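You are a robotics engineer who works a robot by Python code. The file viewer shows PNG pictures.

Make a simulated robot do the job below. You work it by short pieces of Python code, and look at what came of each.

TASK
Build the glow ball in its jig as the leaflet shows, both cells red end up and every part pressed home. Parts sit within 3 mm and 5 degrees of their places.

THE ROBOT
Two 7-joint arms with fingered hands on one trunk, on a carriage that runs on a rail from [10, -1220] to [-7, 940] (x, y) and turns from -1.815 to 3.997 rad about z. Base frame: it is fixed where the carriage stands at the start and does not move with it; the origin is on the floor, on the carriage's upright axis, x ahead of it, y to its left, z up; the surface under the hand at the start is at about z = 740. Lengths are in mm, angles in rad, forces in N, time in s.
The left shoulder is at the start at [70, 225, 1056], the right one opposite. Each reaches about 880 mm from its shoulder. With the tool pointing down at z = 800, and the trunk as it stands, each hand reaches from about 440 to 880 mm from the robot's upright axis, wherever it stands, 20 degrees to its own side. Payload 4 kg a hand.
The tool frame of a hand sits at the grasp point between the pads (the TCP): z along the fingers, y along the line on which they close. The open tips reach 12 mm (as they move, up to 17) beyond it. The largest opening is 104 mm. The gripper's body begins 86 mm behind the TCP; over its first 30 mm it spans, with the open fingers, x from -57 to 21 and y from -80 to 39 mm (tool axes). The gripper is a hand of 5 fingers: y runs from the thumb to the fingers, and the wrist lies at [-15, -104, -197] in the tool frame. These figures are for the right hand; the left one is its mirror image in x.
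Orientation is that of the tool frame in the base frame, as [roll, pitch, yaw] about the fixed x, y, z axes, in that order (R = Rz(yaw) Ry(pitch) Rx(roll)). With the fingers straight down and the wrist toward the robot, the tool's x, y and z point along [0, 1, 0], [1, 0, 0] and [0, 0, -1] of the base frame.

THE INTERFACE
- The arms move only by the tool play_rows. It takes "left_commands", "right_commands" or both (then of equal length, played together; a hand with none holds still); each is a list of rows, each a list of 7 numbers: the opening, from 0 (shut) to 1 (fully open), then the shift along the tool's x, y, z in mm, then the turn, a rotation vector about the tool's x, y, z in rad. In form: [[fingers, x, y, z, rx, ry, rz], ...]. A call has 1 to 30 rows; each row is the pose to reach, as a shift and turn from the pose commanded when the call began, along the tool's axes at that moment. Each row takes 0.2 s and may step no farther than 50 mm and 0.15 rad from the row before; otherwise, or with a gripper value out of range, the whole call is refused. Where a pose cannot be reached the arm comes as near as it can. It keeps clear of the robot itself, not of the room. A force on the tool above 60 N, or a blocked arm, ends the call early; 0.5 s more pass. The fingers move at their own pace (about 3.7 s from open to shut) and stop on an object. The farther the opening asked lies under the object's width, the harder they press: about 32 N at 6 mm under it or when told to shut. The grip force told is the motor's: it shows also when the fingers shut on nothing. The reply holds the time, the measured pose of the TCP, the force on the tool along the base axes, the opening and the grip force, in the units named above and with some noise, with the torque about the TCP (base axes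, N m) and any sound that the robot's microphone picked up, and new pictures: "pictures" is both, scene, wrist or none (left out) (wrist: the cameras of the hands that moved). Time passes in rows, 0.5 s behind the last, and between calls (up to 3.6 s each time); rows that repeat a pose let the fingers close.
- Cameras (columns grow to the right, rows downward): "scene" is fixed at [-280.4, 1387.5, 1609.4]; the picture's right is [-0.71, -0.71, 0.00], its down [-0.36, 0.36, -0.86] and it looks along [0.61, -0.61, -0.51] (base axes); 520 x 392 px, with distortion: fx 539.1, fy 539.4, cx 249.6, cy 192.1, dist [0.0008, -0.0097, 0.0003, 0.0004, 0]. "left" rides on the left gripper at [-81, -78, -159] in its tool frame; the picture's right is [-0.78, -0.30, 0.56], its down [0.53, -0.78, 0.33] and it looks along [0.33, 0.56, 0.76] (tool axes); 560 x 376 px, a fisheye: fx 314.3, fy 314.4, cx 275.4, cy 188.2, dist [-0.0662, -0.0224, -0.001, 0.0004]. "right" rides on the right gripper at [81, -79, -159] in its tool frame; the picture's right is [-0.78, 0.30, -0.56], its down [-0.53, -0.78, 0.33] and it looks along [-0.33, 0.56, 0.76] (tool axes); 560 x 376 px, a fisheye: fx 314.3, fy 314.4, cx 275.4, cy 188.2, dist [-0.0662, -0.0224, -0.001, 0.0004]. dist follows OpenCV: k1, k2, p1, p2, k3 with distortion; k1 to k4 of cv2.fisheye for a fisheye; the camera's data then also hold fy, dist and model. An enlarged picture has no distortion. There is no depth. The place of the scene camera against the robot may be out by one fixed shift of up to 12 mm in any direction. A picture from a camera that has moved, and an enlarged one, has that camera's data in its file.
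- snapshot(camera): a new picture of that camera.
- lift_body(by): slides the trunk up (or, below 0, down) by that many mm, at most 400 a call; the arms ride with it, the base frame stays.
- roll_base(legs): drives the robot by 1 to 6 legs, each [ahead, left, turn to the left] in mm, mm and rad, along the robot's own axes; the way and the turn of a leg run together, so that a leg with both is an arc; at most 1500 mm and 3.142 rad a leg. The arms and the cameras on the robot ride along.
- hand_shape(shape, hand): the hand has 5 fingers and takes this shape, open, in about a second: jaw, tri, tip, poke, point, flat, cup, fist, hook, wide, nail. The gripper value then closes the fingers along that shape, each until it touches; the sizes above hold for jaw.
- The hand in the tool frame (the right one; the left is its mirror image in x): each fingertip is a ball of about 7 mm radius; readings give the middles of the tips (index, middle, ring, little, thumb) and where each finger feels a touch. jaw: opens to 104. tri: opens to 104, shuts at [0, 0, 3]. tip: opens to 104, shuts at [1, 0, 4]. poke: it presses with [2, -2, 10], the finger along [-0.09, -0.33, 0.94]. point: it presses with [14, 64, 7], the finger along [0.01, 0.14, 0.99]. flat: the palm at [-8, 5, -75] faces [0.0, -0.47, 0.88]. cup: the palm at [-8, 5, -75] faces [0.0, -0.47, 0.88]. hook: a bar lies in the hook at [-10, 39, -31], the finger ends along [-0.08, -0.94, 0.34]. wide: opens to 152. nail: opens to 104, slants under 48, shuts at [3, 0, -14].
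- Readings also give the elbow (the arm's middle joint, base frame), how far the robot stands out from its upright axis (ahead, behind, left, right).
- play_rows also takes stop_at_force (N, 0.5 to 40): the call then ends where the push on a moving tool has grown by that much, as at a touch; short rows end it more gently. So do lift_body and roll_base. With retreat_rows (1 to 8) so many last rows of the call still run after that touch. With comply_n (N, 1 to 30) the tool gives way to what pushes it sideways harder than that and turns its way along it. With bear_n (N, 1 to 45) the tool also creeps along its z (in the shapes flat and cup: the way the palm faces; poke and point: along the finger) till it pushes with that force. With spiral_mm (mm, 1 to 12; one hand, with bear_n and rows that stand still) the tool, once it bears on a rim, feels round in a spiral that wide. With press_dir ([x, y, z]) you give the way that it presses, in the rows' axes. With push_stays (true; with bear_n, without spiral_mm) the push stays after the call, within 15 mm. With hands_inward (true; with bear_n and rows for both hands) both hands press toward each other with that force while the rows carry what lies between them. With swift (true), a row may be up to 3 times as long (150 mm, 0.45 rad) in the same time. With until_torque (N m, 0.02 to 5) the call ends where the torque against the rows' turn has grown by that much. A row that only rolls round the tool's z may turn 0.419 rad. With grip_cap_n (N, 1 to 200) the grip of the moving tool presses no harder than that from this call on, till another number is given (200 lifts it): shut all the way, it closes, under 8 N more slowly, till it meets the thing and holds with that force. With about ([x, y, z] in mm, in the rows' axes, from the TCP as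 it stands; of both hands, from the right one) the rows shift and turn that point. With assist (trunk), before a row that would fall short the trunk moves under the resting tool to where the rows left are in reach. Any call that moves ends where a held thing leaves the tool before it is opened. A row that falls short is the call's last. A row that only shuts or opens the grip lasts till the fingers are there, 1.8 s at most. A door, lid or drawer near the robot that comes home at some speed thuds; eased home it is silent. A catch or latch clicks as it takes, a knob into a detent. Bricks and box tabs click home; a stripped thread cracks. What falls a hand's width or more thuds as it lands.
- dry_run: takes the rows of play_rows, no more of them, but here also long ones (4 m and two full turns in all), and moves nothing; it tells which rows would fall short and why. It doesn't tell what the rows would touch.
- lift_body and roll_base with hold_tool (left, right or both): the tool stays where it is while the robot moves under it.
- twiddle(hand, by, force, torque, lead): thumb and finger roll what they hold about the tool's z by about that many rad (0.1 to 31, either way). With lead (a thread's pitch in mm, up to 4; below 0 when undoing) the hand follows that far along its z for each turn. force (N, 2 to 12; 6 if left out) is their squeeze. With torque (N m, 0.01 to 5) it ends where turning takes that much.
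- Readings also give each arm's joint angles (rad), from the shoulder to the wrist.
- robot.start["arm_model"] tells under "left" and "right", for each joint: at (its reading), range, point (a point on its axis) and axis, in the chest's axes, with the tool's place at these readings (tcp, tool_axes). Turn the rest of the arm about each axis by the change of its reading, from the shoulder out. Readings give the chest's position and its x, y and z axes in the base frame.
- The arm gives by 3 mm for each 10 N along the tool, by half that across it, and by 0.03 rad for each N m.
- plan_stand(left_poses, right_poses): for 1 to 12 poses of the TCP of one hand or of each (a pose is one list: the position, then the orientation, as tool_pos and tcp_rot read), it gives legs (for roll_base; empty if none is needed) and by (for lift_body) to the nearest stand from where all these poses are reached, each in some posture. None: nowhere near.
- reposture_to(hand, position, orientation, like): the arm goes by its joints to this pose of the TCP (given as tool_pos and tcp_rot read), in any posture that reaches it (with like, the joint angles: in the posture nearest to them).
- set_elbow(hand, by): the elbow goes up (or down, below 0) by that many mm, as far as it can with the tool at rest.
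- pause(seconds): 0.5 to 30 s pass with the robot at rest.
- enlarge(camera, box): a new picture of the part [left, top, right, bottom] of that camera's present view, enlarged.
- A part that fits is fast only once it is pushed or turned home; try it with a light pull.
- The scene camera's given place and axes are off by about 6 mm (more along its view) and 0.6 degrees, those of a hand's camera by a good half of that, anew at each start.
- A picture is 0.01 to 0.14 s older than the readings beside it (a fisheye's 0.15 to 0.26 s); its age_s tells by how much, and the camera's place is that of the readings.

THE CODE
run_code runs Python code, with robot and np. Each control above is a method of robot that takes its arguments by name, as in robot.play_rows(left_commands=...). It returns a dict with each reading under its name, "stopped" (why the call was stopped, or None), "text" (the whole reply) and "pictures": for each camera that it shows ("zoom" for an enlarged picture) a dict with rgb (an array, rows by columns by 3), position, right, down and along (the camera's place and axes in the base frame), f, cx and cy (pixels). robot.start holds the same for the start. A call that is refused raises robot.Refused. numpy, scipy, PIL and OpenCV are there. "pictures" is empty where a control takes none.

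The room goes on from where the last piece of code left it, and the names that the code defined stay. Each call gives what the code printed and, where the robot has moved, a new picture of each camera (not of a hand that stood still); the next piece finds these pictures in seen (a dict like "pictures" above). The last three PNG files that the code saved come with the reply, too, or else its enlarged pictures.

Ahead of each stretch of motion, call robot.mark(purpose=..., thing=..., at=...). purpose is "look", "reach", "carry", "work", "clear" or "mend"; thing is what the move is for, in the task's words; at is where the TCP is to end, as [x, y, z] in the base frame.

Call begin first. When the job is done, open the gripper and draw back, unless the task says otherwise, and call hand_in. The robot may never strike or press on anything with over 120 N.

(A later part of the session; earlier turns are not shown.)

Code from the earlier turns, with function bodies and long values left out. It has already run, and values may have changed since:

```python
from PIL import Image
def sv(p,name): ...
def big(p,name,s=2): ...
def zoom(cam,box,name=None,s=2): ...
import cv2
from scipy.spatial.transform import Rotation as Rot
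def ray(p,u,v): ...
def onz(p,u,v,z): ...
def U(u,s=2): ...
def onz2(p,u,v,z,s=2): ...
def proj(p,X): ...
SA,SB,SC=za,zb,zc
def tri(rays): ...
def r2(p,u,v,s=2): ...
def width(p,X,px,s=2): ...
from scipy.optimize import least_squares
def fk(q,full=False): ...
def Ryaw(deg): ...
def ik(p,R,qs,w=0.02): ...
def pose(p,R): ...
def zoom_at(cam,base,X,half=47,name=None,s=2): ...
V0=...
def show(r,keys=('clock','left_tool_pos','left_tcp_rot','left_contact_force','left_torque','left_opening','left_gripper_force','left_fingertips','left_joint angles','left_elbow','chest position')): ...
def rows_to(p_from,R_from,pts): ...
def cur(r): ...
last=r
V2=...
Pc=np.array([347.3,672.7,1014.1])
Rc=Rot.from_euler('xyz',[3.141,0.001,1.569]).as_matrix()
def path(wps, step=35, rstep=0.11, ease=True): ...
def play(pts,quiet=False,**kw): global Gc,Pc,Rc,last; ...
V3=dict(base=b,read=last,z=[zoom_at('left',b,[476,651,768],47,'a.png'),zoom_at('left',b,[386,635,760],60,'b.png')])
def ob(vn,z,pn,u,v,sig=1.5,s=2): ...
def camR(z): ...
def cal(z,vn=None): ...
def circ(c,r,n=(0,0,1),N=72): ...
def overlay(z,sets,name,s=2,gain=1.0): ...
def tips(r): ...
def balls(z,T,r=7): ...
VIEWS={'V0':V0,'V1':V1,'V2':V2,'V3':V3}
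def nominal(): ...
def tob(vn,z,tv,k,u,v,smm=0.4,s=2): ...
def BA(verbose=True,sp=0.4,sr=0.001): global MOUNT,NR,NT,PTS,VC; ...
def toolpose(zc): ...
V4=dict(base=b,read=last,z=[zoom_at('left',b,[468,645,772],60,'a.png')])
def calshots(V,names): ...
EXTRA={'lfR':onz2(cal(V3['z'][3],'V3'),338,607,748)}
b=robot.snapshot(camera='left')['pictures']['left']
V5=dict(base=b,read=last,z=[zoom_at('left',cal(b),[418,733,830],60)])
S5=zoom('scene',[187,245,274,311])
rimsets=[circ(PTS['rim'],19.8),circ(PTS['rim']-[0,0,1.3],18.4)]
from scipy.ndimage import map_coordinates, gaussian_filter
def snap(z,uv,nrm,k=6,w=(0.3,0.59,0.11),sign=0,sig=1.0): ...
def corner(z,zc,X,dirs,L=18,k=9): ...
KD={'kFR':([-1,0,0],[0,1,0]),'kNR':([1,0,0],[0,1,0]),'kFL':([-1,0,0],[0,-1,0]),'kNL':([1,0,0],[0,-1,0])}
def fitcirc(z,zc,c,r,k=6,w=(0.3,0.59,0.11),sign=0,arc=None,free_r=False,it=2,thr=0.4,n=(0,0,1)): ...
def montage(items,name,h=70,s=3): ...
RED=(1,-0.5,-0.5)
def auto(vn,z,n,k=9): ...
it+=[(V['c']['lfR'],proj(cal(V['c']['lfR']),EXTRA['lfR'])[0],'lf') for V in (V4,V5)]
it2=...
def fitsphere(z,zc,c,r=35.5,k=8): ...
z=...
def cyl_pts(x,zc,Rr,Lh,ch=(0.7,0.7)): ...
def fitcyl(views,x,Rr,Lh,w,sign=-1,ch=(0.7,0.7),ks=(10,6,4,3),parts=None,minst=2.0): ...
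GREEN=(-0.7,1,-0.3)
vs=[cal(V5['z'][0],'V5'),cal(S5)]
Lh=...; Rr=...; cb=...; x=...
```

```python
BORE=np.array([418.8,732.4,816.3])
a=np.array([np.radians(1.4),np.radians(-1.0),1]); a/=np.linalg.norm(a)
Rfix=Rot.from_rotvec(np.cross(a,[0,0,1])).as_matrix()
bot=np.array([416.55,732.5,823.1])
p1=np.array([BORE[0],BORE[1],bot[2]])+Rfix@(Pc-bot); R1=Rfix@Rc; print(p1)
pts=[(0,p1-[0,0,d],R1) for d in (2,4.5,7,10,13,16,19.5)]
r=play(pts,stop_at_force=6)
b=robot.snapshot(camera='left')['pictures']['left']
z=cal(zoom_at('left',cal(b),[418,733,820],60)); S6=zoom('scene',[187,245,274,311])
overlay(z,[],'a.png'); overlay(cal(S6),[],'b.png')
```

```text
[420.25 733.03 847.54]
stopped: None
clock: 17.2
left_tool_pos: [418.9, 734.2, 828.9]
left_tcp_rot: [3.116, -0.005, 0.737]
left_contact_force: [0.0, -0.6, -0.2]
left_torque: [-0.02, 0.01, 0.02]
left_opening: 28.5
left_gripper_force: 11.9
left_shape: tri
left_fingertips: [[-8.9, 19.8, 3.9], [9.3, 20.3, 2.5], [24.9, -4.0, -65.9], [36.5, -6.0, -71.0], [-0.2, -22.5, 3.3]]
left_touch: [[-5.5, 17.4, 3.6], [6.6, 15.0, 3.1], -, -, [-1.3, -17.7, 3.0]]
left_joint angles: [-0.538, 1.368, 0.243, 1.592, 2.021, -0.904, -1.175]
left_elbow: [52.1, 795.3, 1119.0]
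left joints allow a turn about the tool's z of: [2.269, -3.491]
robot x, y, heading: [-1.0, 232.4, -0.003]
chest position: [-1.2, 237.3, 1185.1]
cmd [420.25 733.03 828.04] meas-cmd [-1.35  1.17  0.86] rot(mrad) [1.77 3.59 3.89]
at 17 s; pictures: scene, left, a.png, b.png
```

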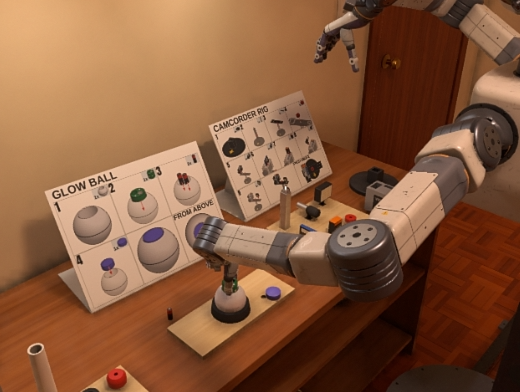

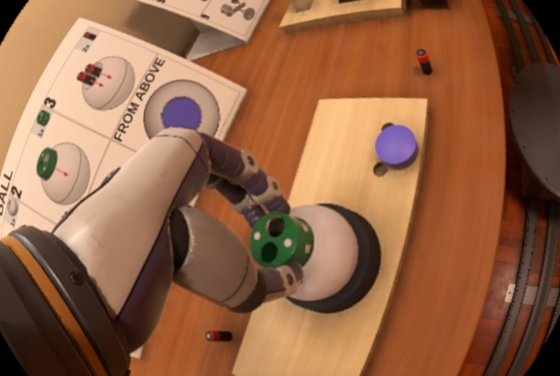

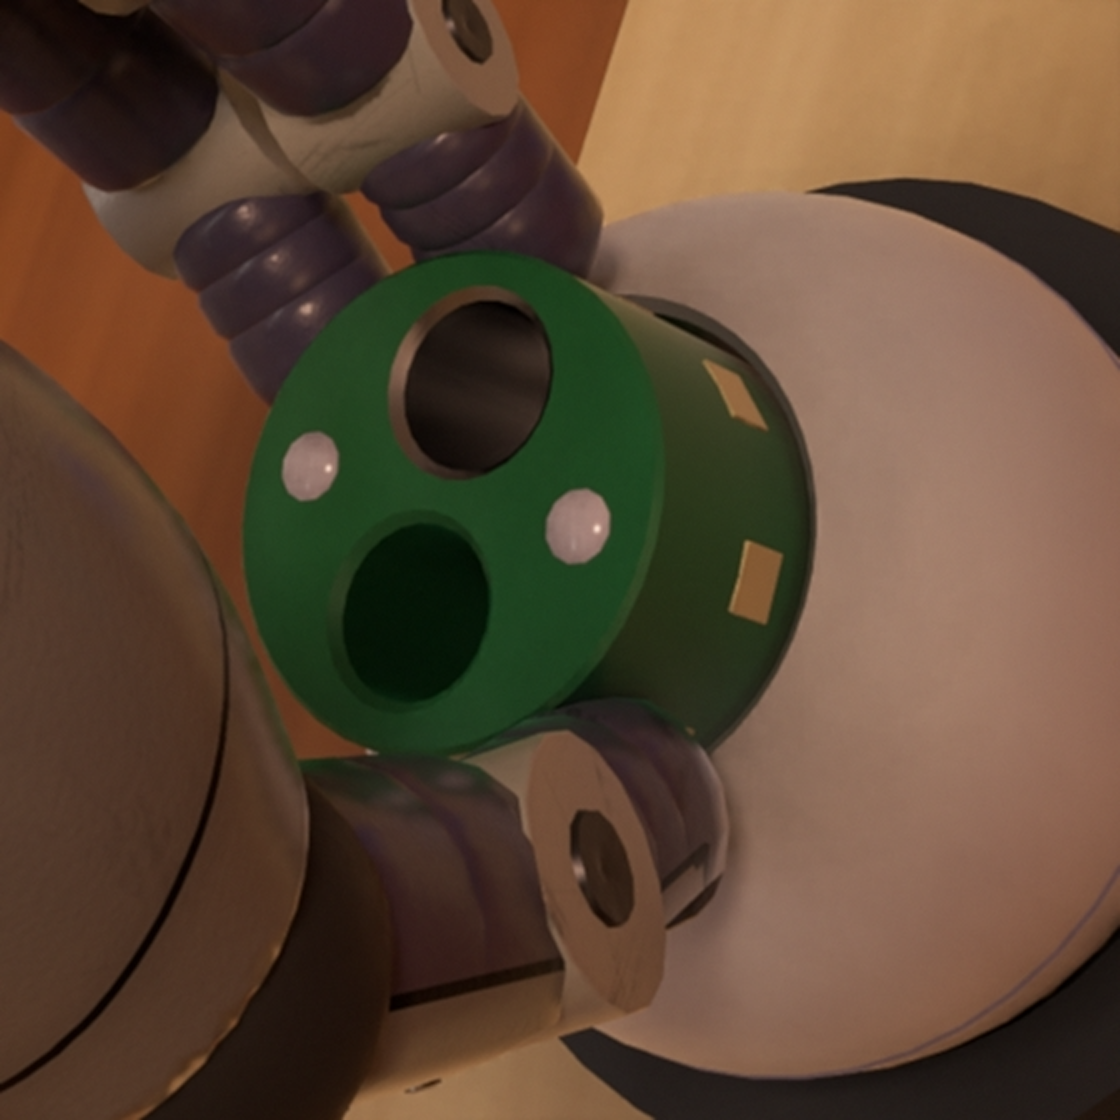

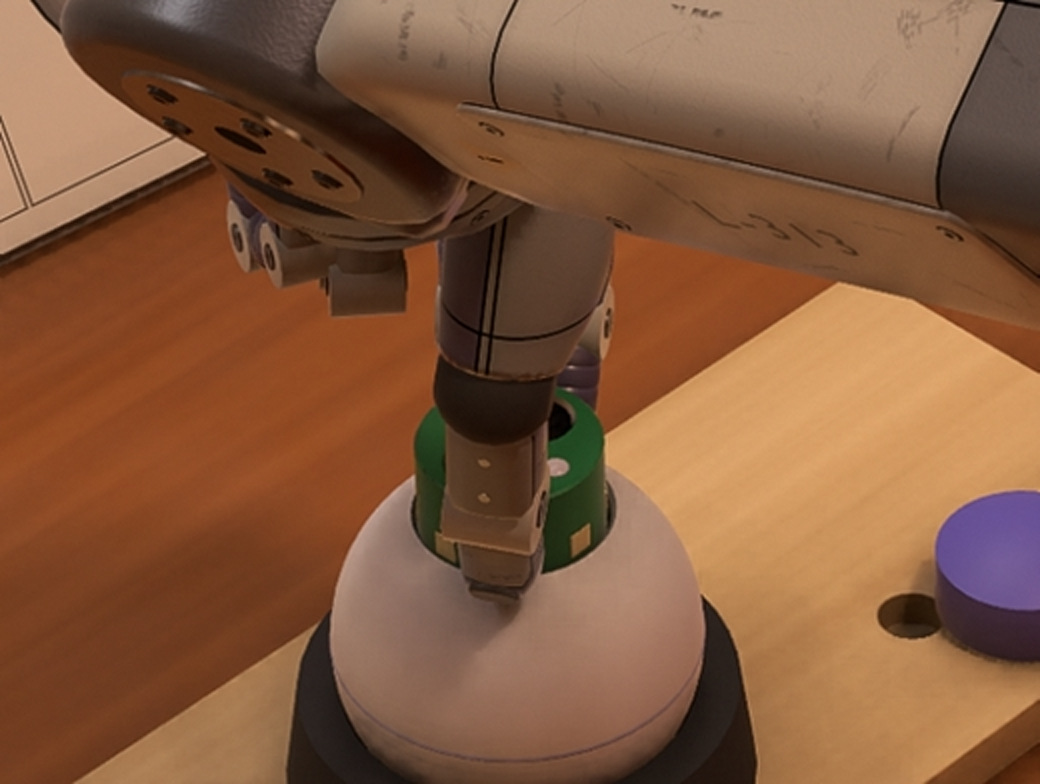

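```python
FT=np.array([-14,64,7.]); FD=np.array([-0.01,0.14,0.99]); FD/=np.linalg.norm(FD)
def Rpoint(yaw):
    R=Ryaw(yaw); d=R@FD; ax=np.cross(d,[0,0,-1]); return Rot.from_rotvec(ax/np.linalg.norm(ax)*np.arcsin(np.linalg.norm(ax))).as_matrix()@R
Rp=Rpoint(0); pp=BORE+[0,0,25]-Rp@FT; print(pp)
robot.mark(purpose='clear',thing='green core',at=[float(v) for v in pp])
r=play([(0.47,Pc.copy(),Rc)]+path([(0.47,Pc+[-3,0,18],Rc),(0.47,pp,Rp)],step=20,rstep=0.12))
robot.mark(purpose='reach',thing='green core in the ball, to press it home',at=[float(v) for v in pp])
r=robot.hand_shape(shape='point',hand='left'); show(r); last=r
b=robot.snapshot(camera='left')['pictures']['left']
V6=dict(base=b,read=last,z=[zoom_at('left',cal(b),[418,733,815],50)]); VIEWS['V6']=V6
z=cal(V6['z'][0]); S6=zoom('scene',[180,215,320,320])
T=tips(last); print(T)
overlay(z,[circ(BORE,19.6)]+balls(z,T),'a.png',gain=1.5); overlay(cal(S6),balls(cal(S6),T),'b.png')
```

```text
[356.42 746.28 857.33]
stopped: None
clock: 20.7
left_tool_pos: [356.1, 746.7, 859.4]
left_tcp_rot: [-3.006, -0.009, 1.569]
left_contact_force: [-0.4, 0.1, 0.2]
left_torque: [0.03, -0.02, 0.02]
left_opening: 49.0
left_gripper_force: 0.1
left_shape: tri
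left_fingertips: [[-10.0, 30.5, 3.5], [9.2, 30.5, 4.0], [25.3, -7.5, -55.3], [36.6, -7.7, -61.8], [0.5, -32.9, 3.1]]
left_joint angles: [-0.838, 1.04, 0.763, 2.028, 1.15, -1.089, 0.075]
left_elbow: [-41.1, 764.6, 1066.3]
left joints allow a turn about the tool's z of: [3.142, -1.745]
robot x, y, heading: [-1.0, 232.4, -0.003]
chest position: [-1.9, 236.5, 1185.0]
cmd [356.42 746.28 857.33] meas-cmd [-0.32  0.42  2.07] rot(mrad) [-1.01 -4.89 -1.14]
stopped: None
clock: 22.3
left_tool_pos: [355.8, 747.0, 859.3]
left_tcp_rot: [-3.002, -0.009, 1.569]
left_contact_force: [-0.2, -0.5, 0.4]
left_torque: [0.0, 0.01, 0.0]
left_opening: 0.0
left_gripper_force: 0.0
left_shape: point
left_fingertips: [[-13.9, 64.3, -0.3], [10.0, -7.0, -55.0], [24.3, -10.6, -56.3], [37.0, -10.6, -61.0], [-18.0, 34.0, -27.0]]
left_joint angles: [-0.838, 1.04, 0.763, 2.028, 1.152, -1.089, 0.072]
left_elbow: [-41.1, 764.6, 1066.3]
robot x, y, heading: [-1.0, 232.4, -0.003]
chest position: [-1.9, 236.5, 1185.0]
[[419.49 733.06 850.53]
 [356.54 756.5  914.83]
 [353.18 770.79 916.74]
 [353.86 783.45 921.51]
 [393.19 728.74 881.14]]
at 22 s; pictures: scene, left, a.png, b.png
```

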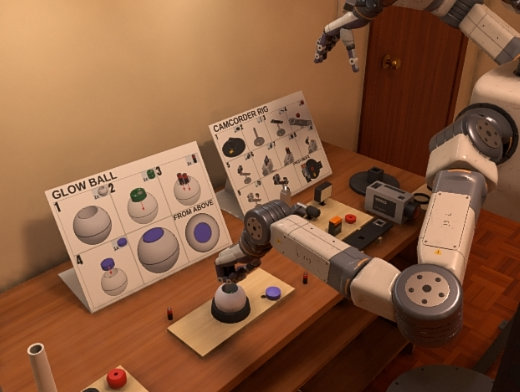

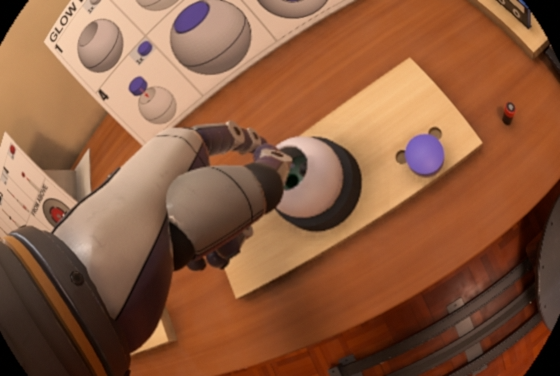

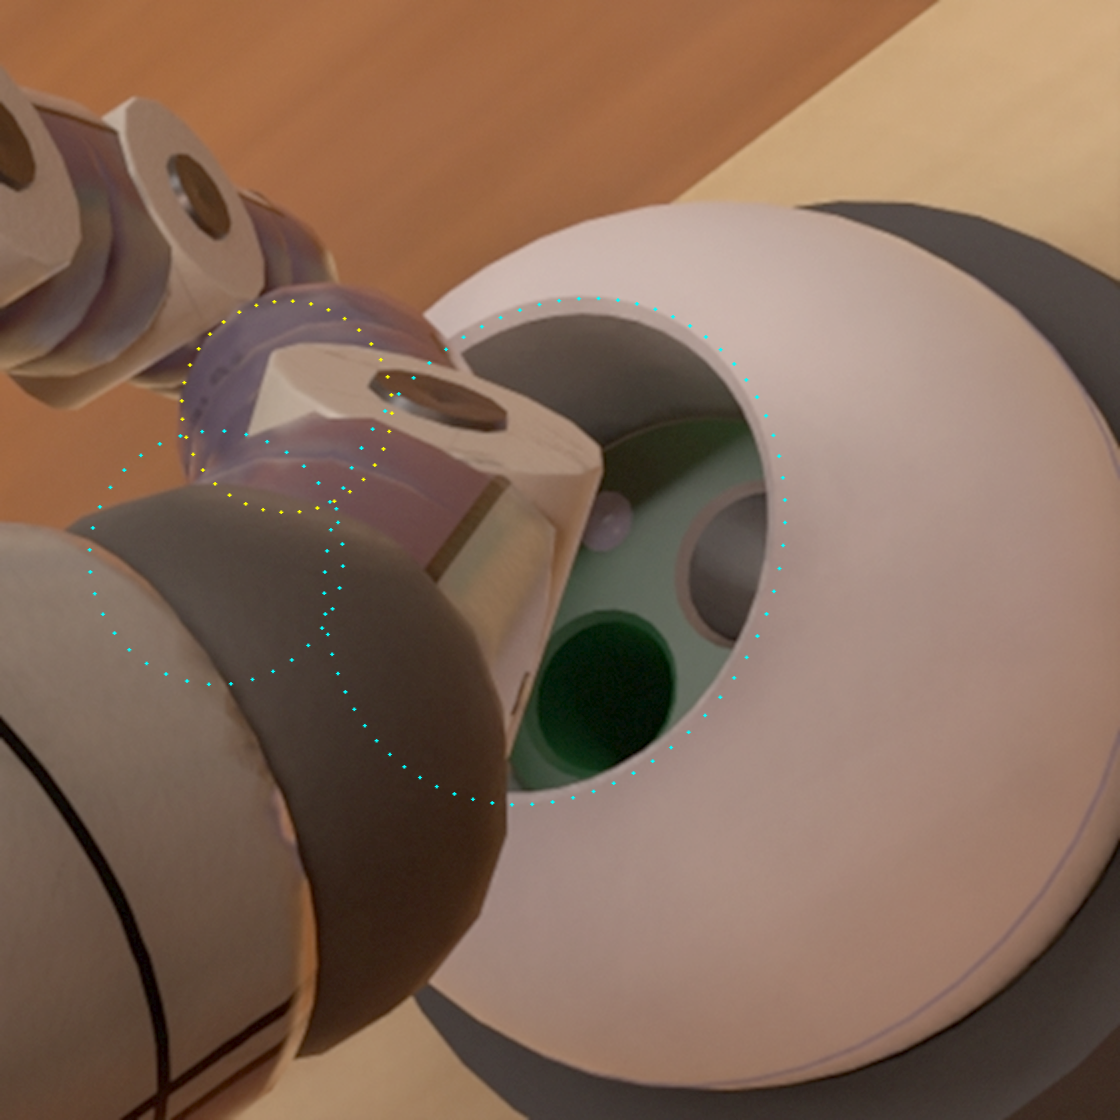

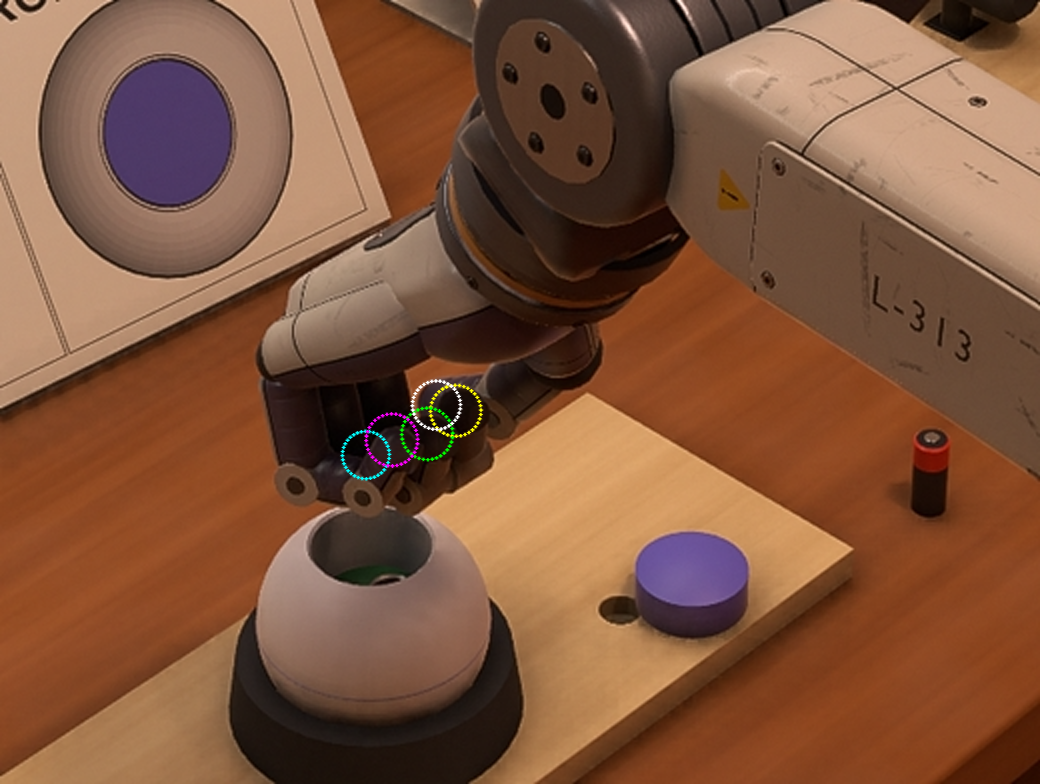

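```python
calshots(V6,['kFR','kNR','t1','cap','bh1'])
it=[auto('V6',V6['c'][n],n) for n in V6['c']]
z=V6['z'][0]; zc=cal(z); c,r_,q=fitsphere(z,zc,PTS['ball']); uv=proj(zc,c)[0]; ob('V6',z,'ball',uv[0],uv[1],0.6,1); print(c,r_,q)
PTS['kNL']=PTS['kNR']+PTS['kFL']-PTS['kFR']; zz=zoom_at('left',cal(V6['base']),PTS['kNL']); it.append(auto('V6',zz,'kNL'))
zz=zoom('scene',[160,320,247,386]); it.append(auto('S',zz,'kNL',4))
montage(it,'c.png',h=50)
BA()
zc=cal(z,'V6')
print('inner rim',fitcirc(z,zc,BORE-[0,0,1.2],18.4,5,sign=1,free_r=True,arc=[(-60,20)]),fitcirc(z,zc,BORE-[0,0,1.2],18.4,5,sign=1,free_r=True,arc=[(150,20)]))
for h in (800,798,797,796,795,794): print(h,'led',onz2(zc,606,521,h+.2),'hG',onz2(zc,608,690,h-.7))
S6b=zoom('scene',[187,260,274,326]); zs=cal(S6b)
overlay(zs,[circ([418.8,732.4,h],17.2)[::2] for h in (800,797,794)],'b.png',gain=1.5)
overlay(zc,[circ([418.8,732.4,h],17.2) for h in (800,797,794)],'a.png',gain=1.8)
```

```text
[419.14 732.95 786.38] 36.145545054169986 0.035651803607784416
mount [ 0.36  2.67 -2.67 -0.21  9.14 -0.07] sd [0.38 0.41 0.57 1.66 1.42 2.19]
S [  3.31 -15.65  -2.43  -4.32 -11.16  -8.91]
V0 [ 0.34  0.76 -0.57 -0.79 -0.25 -0.84]
V1 [ 0.3  -1.88  0.   -1.8  -0.77 -0.17]
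V2 [-0.    0.04  0.35 -0.17 -0.4   0.69]
V3 [-0.33 -0.41  0.33 -0.53  0.59 -0.44]
V4 [-0.06  0.66 -0.46  0.41  0.    0.24]
V5 [-0.06  0.05  0.69 -0.14 -0.63 -0.84]
V6 [ 0.41 -0.13 -1.35 -0.3  -0.19  0.53]
ball [418.86 732.39 786.55] [0.32 0.31 0.5 ]
bh1 [394.83 607.57 752.46] [0.36 0.38 0.48]
c1 [365.13 528.14 770.47] [0.54 0.5  0.66]
c2 [505.4  841.28 770.72] [0.61 0.51 0.61]
cap [380.36 629.44 766.98] [0.34 0.37 0.54]
hG [460.27 643.88 782.34] [0.33 0.34 0.51]
hS [476.47 645.69 782.6 ] [0.34 0.35 0.51]
kFL [477.3  872.29 752.47] [0.61 0.53 0.49]
kFR [479.69 573.51 752.43] [0.44 0.41 0.48]
kNL [358.13 871.51 752.48] [0.56 0.56 0.49]
kNR [360.38 572.56 752.46] [0.43 0.45 0.49]
ledL [466.97 656.69 782.59] [0.32 0.34 0.51]
ledR [469.77 632.94 782.7 ] [0.34 0.35 0.51]
lfR [613.82 551.13 751.66] [0.75 0.63 0.68]
rim [418.6  732.49 816.42] [0.36 0.35 0.53]
t1 [365.12 528.1  769.66] [0.52 0.5  0.5 ]
t2 [505.6  841.13 769.65] [0.56 0.47 0.5 ]
rms 0.5388748837627229 [('V1', 'cap', array([-2.5, -0.9])), ('S', 'V3', array([-2.2, -1.9]))]
inner rim (array([419.12, 732.59, 815.1 ]), np.float64(18.57092419913736), 0.005831269111236992) (array([419.19, 732.56, 815.1 ]), np.float64(18.498364822632254), 0.010892480247239433)
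800 led [426.5  731.59 800.2 ] hG [414.48 738.   799.3 ]
798 led [427.64 732.19 798.2 ] hG [415.51 738.65 797.3 ]
797 led [428.21 732.49 797.2 ] hG [416.02 738.98 796.3 ]
796 led [428.78 732.79 796.2 ] hG [416.54 739.31 795.3 ]
795 led [429.35 733.09 795.2 ] hG [417.05 739.63 794.3 ]
794 led [429.92 733.39 794.2 ] hG [417.57 739.96 793.3 ]
at 22 s; pictures: c.png, b.png, a.png
```

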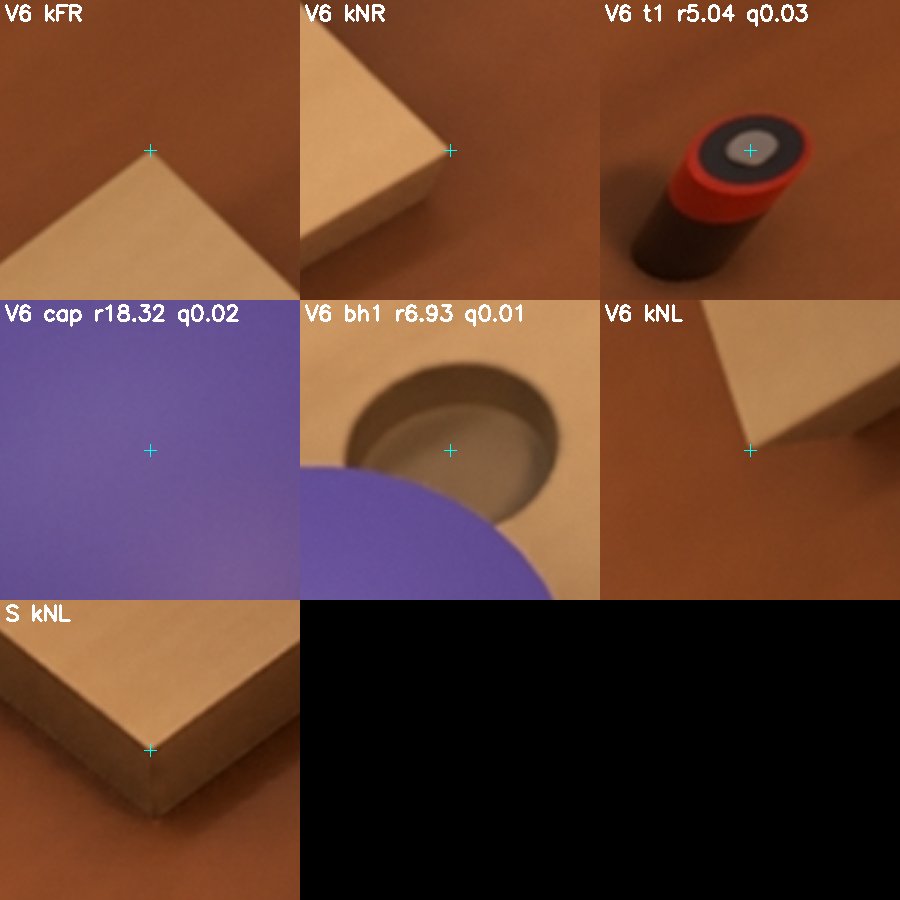

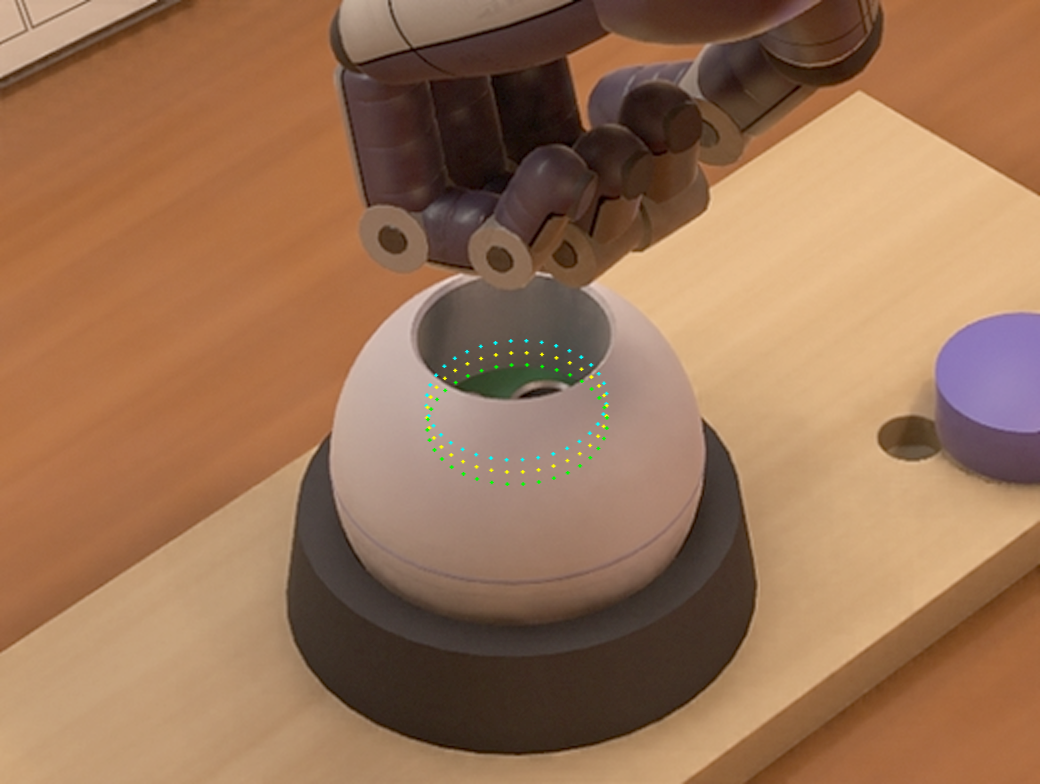

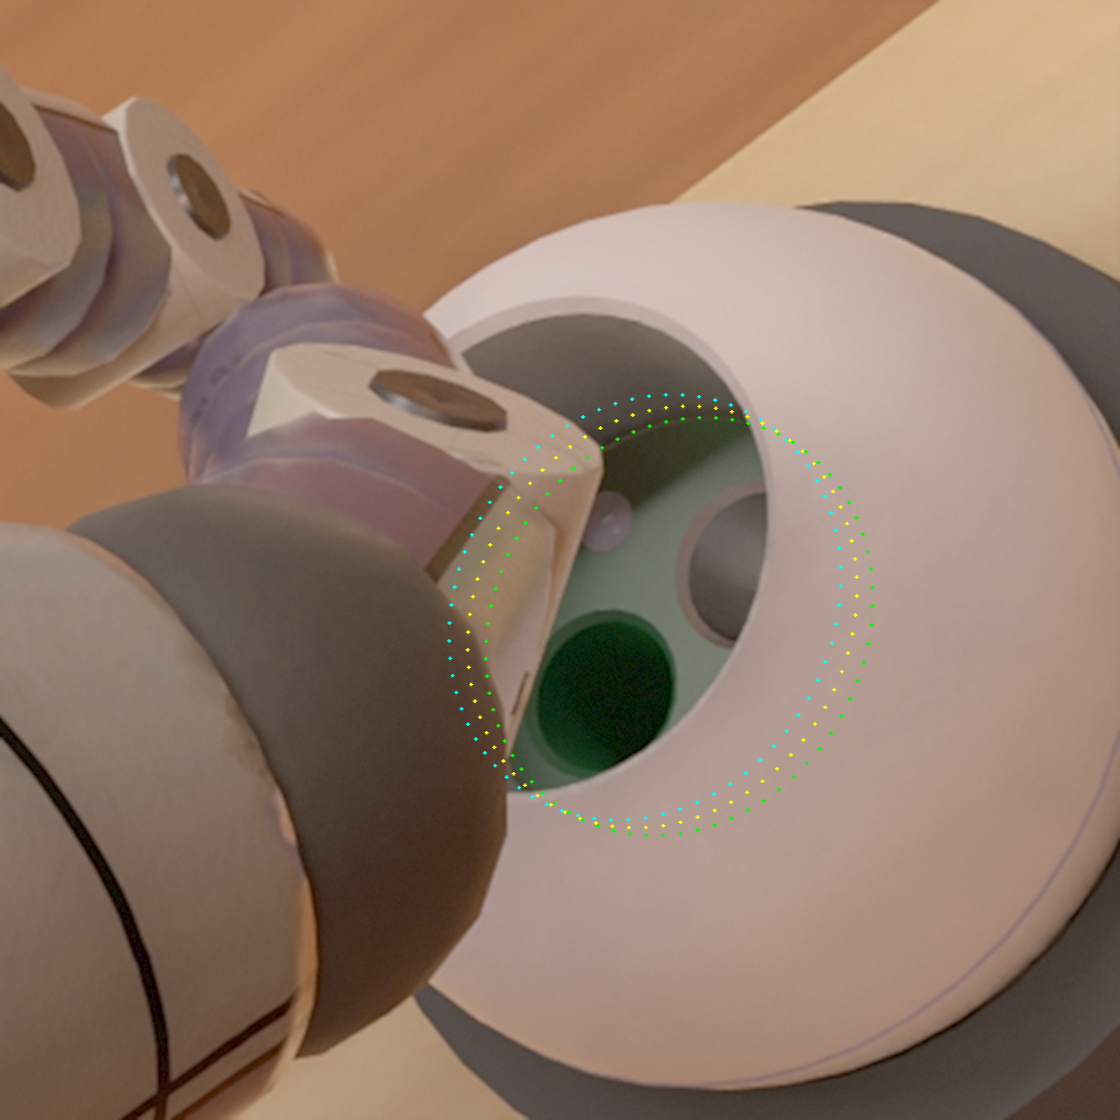

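```python
p0=Pc+[-3.3,-0.6,0]
robot.mark(purpose='work',thing='press the green core home',at=[float(v) for v in p0-[0,0,50]])
pts=[(0.47,p0-[0,0,d],Rc) for d in (10,22,34,43,48,50,52,54,56,58,60,60,60)]
r=play(pts,stop_at_force=28)
print(tips(r)[0])
b=robot.snapshot(camera='left')['pictures']['left']
z=cal(zoom_at('left',cal(b),[418,733,815],50)); overlay(z,[],'a.png',gain=1.5)
zs=cal(zoom('scene',[187,260,274,326])); overlay(zs,[],'b.png',gain=1.3)
```

```text
stopped: None
clock: 26.1
left_tool_pos: [353.8, 746.0, 806.7]
left_tcp_rot: [-3.036, -0.009, 1.568]
left_contact_force: [-2.9, 0.2, 11.9]
left_mean force: [-3.67, 0.96, 12.42]
left_torque: [-0.18, -0.82, 0.02]
left_opening: 0.0
left_gripper_force: 0.2
left_shape: point
left_fingertips: [[-14.5, 63.2, -0.3], [9.5, -6.8, -56.8], [25.0, -8.7, -62.9], [37.3, -10.3, -66.8], [-18.3, 31.2, -27.0]]
left_touch: [[-13.0, 68.3, 5.5], -, -, -, -]
left_joint angles: [-0.819, 1.011, 0.604, 1.96, 1.077, -0.92, 0.052]
left_elbow: [-42.9, 755.0, 1058.2]
left joints allow a turn about the tool's z of: [3.142, -1.571]
robot x, y, heading: [-1.0, 232.4, -0.003]
chest position: [-2.1, 237.9, 1186.7]
heard: snap
cmd [353.12 745.68 797.33] meas-cmd [0.68 0.32 9.37] rot(mrad) [ -1.06 -34.89  -2.42]
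[416.64 731.38 800.21]
at 26 s; pictures: scene, left, a.png, b.png
```

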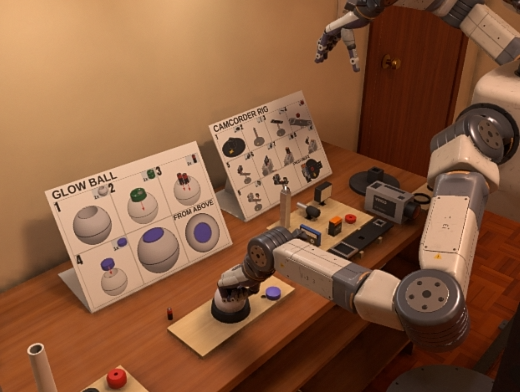

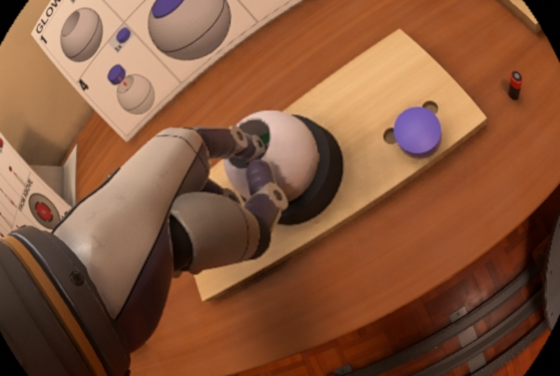

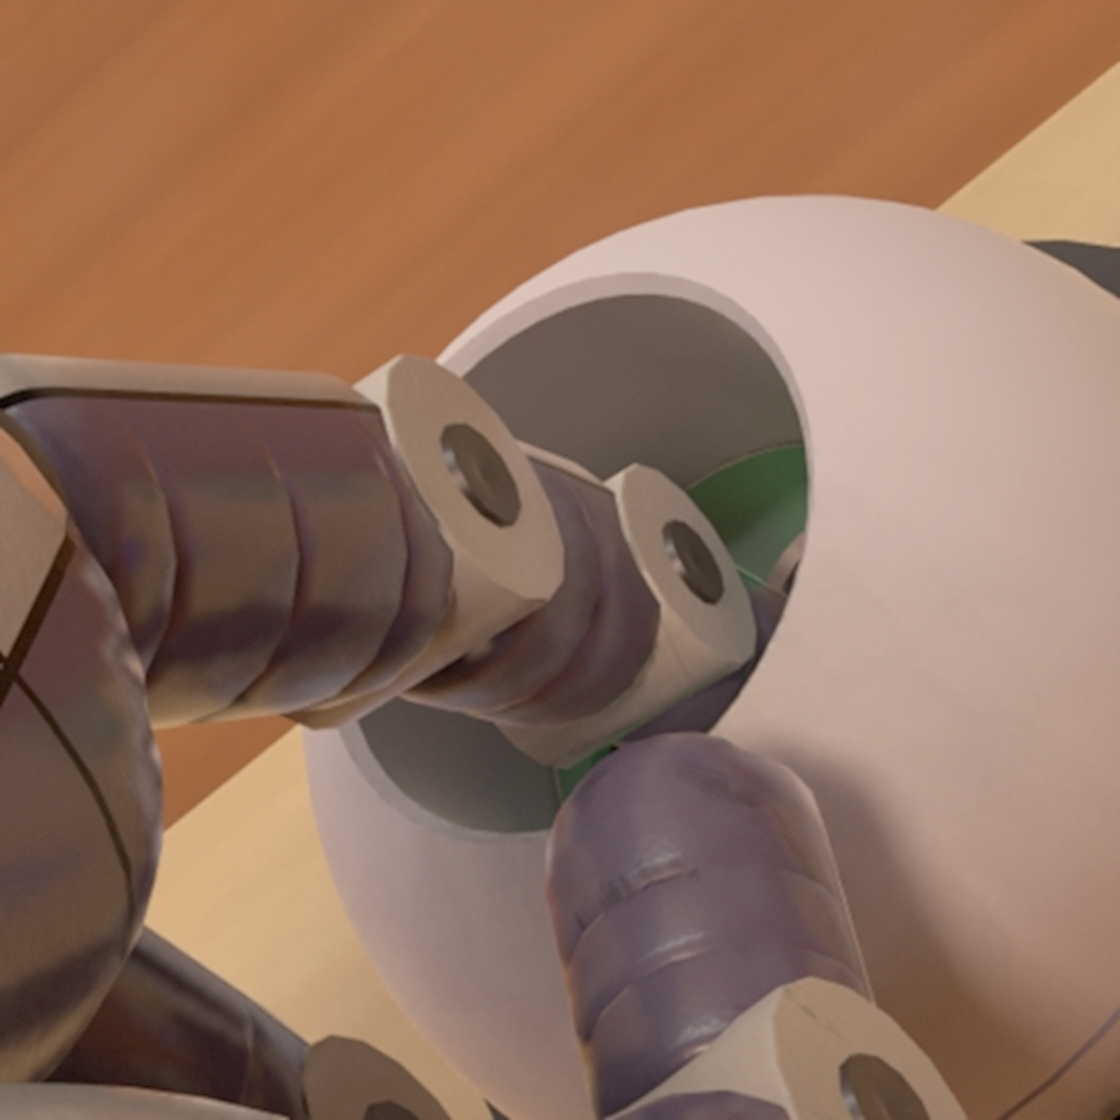

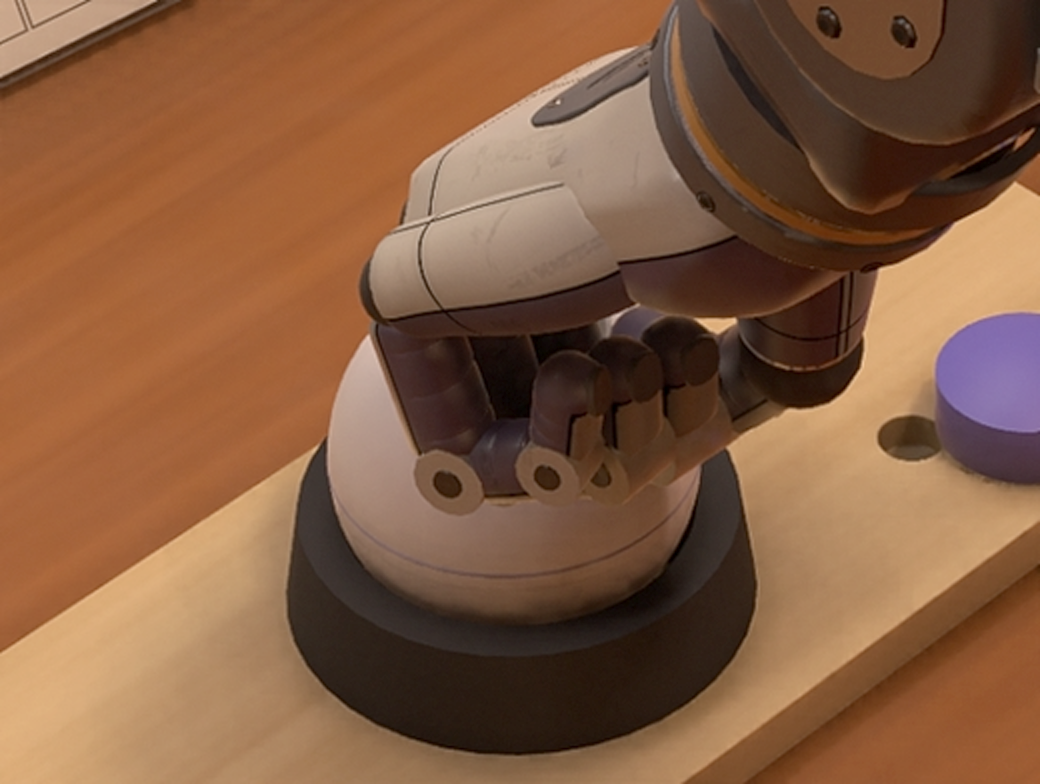

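```python
def newview(vn,names=('kFR','kNR','t1','t2','cap','bh1','kNL','kFL'),doBA=True,mont=None):
    b=robot.snapshot(camera='left')['pictures']['left']
    V=dict(base=b,read=last,z=[]); VIEWS[vn]=V; calshots(V,names)
    it=[auto(vn,V['c'][n],n,12) for n in V['c']]
    if mont: montage(it,mont,h=50,s=2)
    if doBA: BA(False); print(vn,'cam corr',VC[vn][0]-cal(b)['position'],'tool',toolpose(cal(b,vn))[0], 'res',[(n,float(np.linalg.norm(proj(cal(z,vn),PTS[n])[0]-uv).round(1))) for n,(z,uv,_) in zip(V['c'],it)])
    return V
V7=newview('V7',('kFR','kNR','t1','cap','bh1','kNL'))
z=zoom_at('left',cal(V7['base']),[418,733,800],60); zc=cal(z,'V7')
print(fitsphere(z,zc,PTS['ball']), fitcirc(z,zc,BORE-[0,0,1.2],18.5,20,sign=1,free_r=False,arc=[(-80,150)],it=4))
print(fitsphere(zs,zs,PTS['ball']))
overlay(zc,[circ(BORE,19.6),circ([418.8,732.4,793],17.2)],'a.png',gain=1.5)
overlay(zs,[circ(PTS['ball'],36)],'b.png',gain=1.3)
```

```text
V7 cam corr [ 0.09 -0.45  0.08] tool [353.63 745.57 805.31] res [('kFR', 0.2), ('kNR', 0.3), ('t1', 0.1), ('cap', 0.2), ('bh1', 0.2), ('kNL', 0.2)]
(array([419.94, 732.51, 786.54]), np.float64(35.902243131101855), np.float64(0.019718290582424913)) (array([420.73, 732.49, 815.1 ]), 18.5, 0.05907072082126419)
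(array([419.89, 732.29, 786.54]), np.float64(35.84990695674337), np.float64(0.05292033110496419))
at 26 s; pictures: a.png, b.png
```

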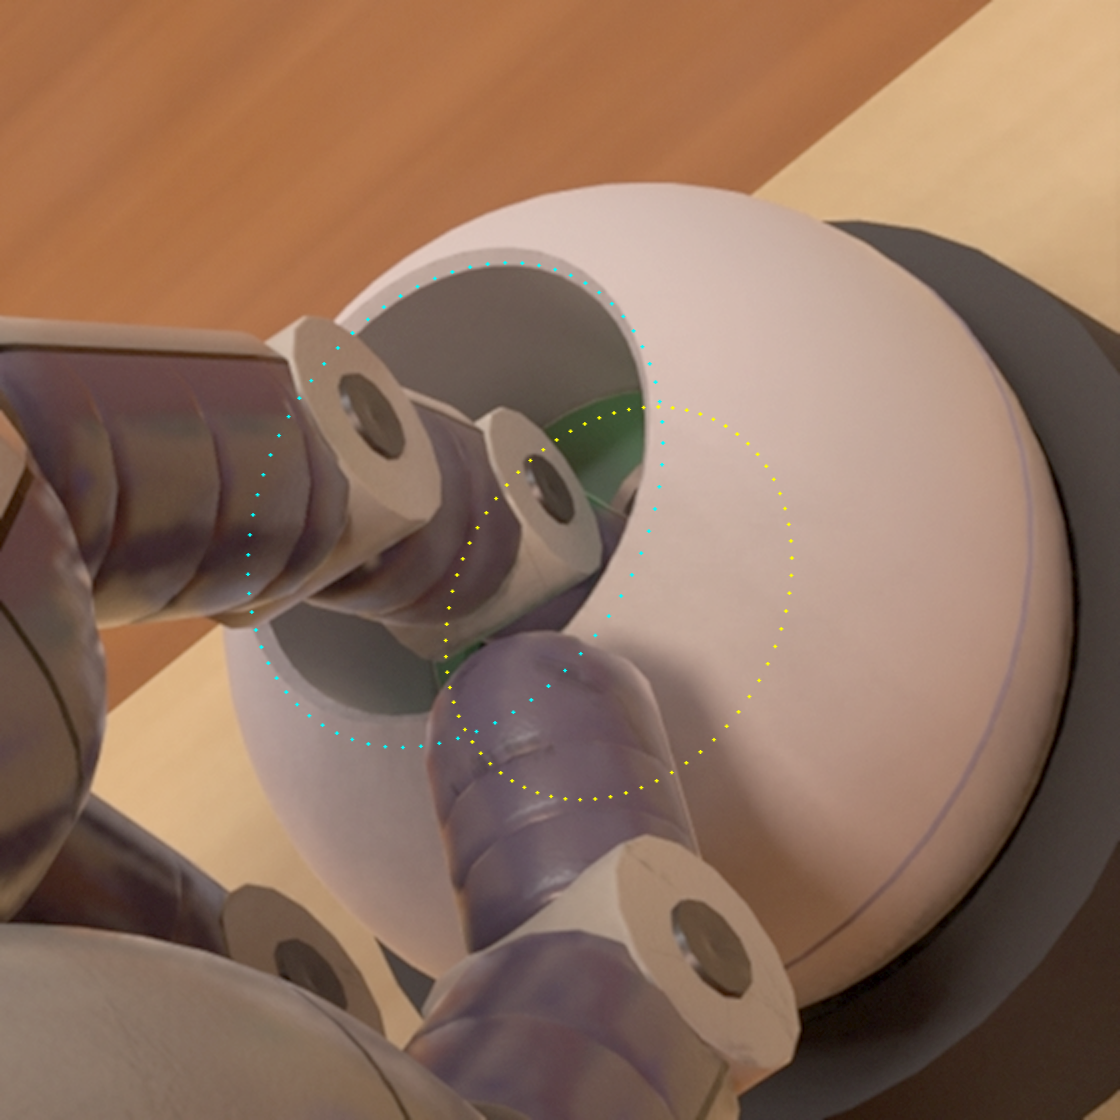

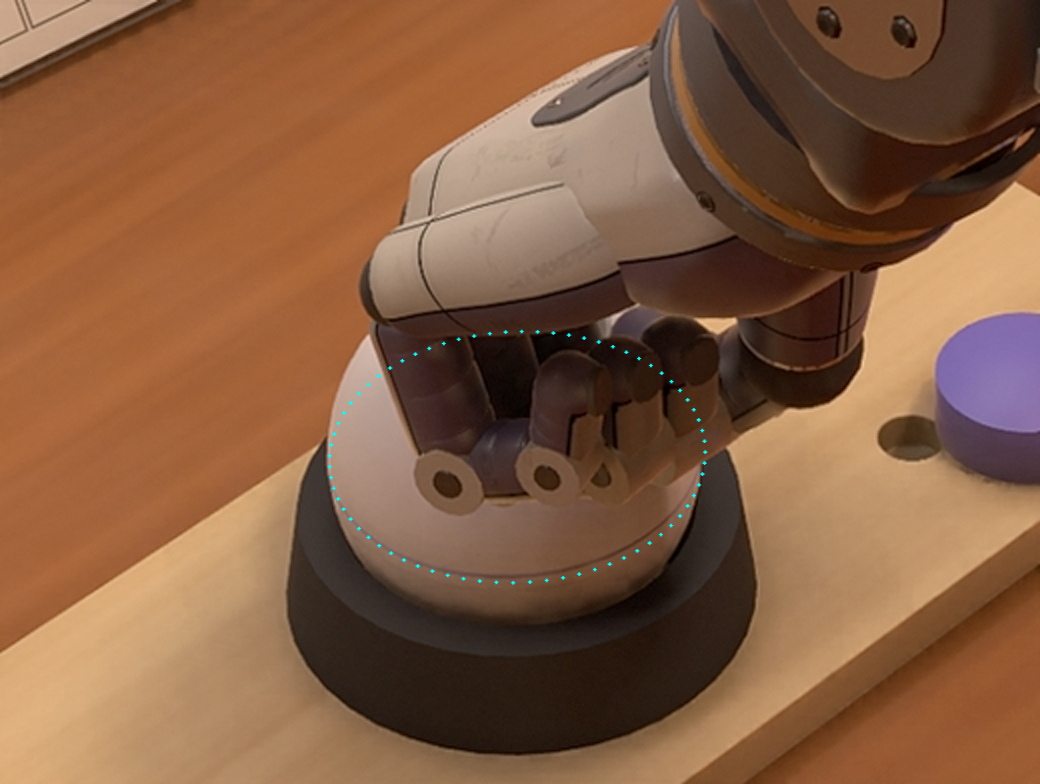

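```python
robot.mark(purpose='clear',thing='green core',at=[475,808,852])
r=play(path([(0.47,Pc+[0,0,12],Rc),(0.47,Pc+[0,0,44],Rc),(0.47,[385,762,858],Rot.from_euler('y',-3,degrees=True).as_matrix()@Rc),(0.47,[475,808,852],Ryaw(5))],step=24))
robot.mark(purpose='reach',thing='first cell',at=[505.6,841.1,770])
r=robot.hand_shape(shape='tip',hand='left'); show(r); last=r
V8=newview('V8',('kFR','kNR','t2','cap','bh1','kFL'),mont='c.png',doBA=False)
z=zoom_at('left',cal(V8['base']),[418.8,732.4,800],62); V8['z']=[z]; zc=cal(z)
overlay(zc,[circ(BORE,19.6),circ([418.8,732.4,793],17.2)],'a.png',gain=1.5)
S8=zoom('scene',[187,260,274,326]); overlay(cal(S8),[circ(PTS['ball'],36),circ(BORE,19.6),circ([418.8,732.4,793],17.2)],'b.png',gain=1.3)
```

```text
stopped: None
clock: 28.6
left_tool_pos: [474.5, 807.8, 852.6]
left_tcp_rot: [-3.135, -0.001, 1.655]
left_contact_force: [0.1, 0.5, -0.1]
left_torque: [0.01, -0.03, 0.02]
left_opening: 95.8
left_gripper_force: 0.0
left_shape: point
left_fingertips: [[-14.5, 63.2, -0.3], [9.5, -6.8, -56.8], [25.0, -8.7, -62.9], [37.3, -10.3, -66.8], [-18.3, 31.2, -27.0]]
left_joint angles: [-0.476, 1.393, 0.232, 1.621, 1.309, -0.695, 0.143]
left_elbow: [60.1, 797.3, 1128.1]
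left joints allow a turn about the tool's z of: [2.618, -2.967]
robot x, y, heading: [-1.0, 232.3, -0.003]
chest position: [-1.7, 236.4, 1186.5]
cmd [475. 808. 852.] meas-cmd [-0.5 -0.2  0.6] rot(mrad) [ 0.43  6.65 -3.06]
stopped: None
clock: 29.5
left_tool_pos: [474.9, 807.8, 852.8]
left_tcp_rot: [-3.137, -0.001, 1.655]
left_contact_force: [0.5, 0.4, -0.1]
left_torque: [0.02, -0.02, -0.02]
left_opening: 94.2
left_gripper_force: 0.1
left_shape: tip
left_fingertips: [[-0.6, 58.5, 1.6], [8.7, -4.6, -47.7], [25.1, -7.6, -57.4], [36.3, -9.1, -62.9], [-1.3, -55.2, 3.6]]
left_joint angles: [-0.478, 1.393, 0.236, 1.621, 1.306, -0.695, 0.143]
left_elbow: [57.9, 796.5, 1125.8]
robot x, y, heading: [-1.0, 232.4, -0.003]
chest position: [-1.5, 236.5, 1186.4]
at 36 s; pictures: scene, left, c.png, a.png, b.png
```

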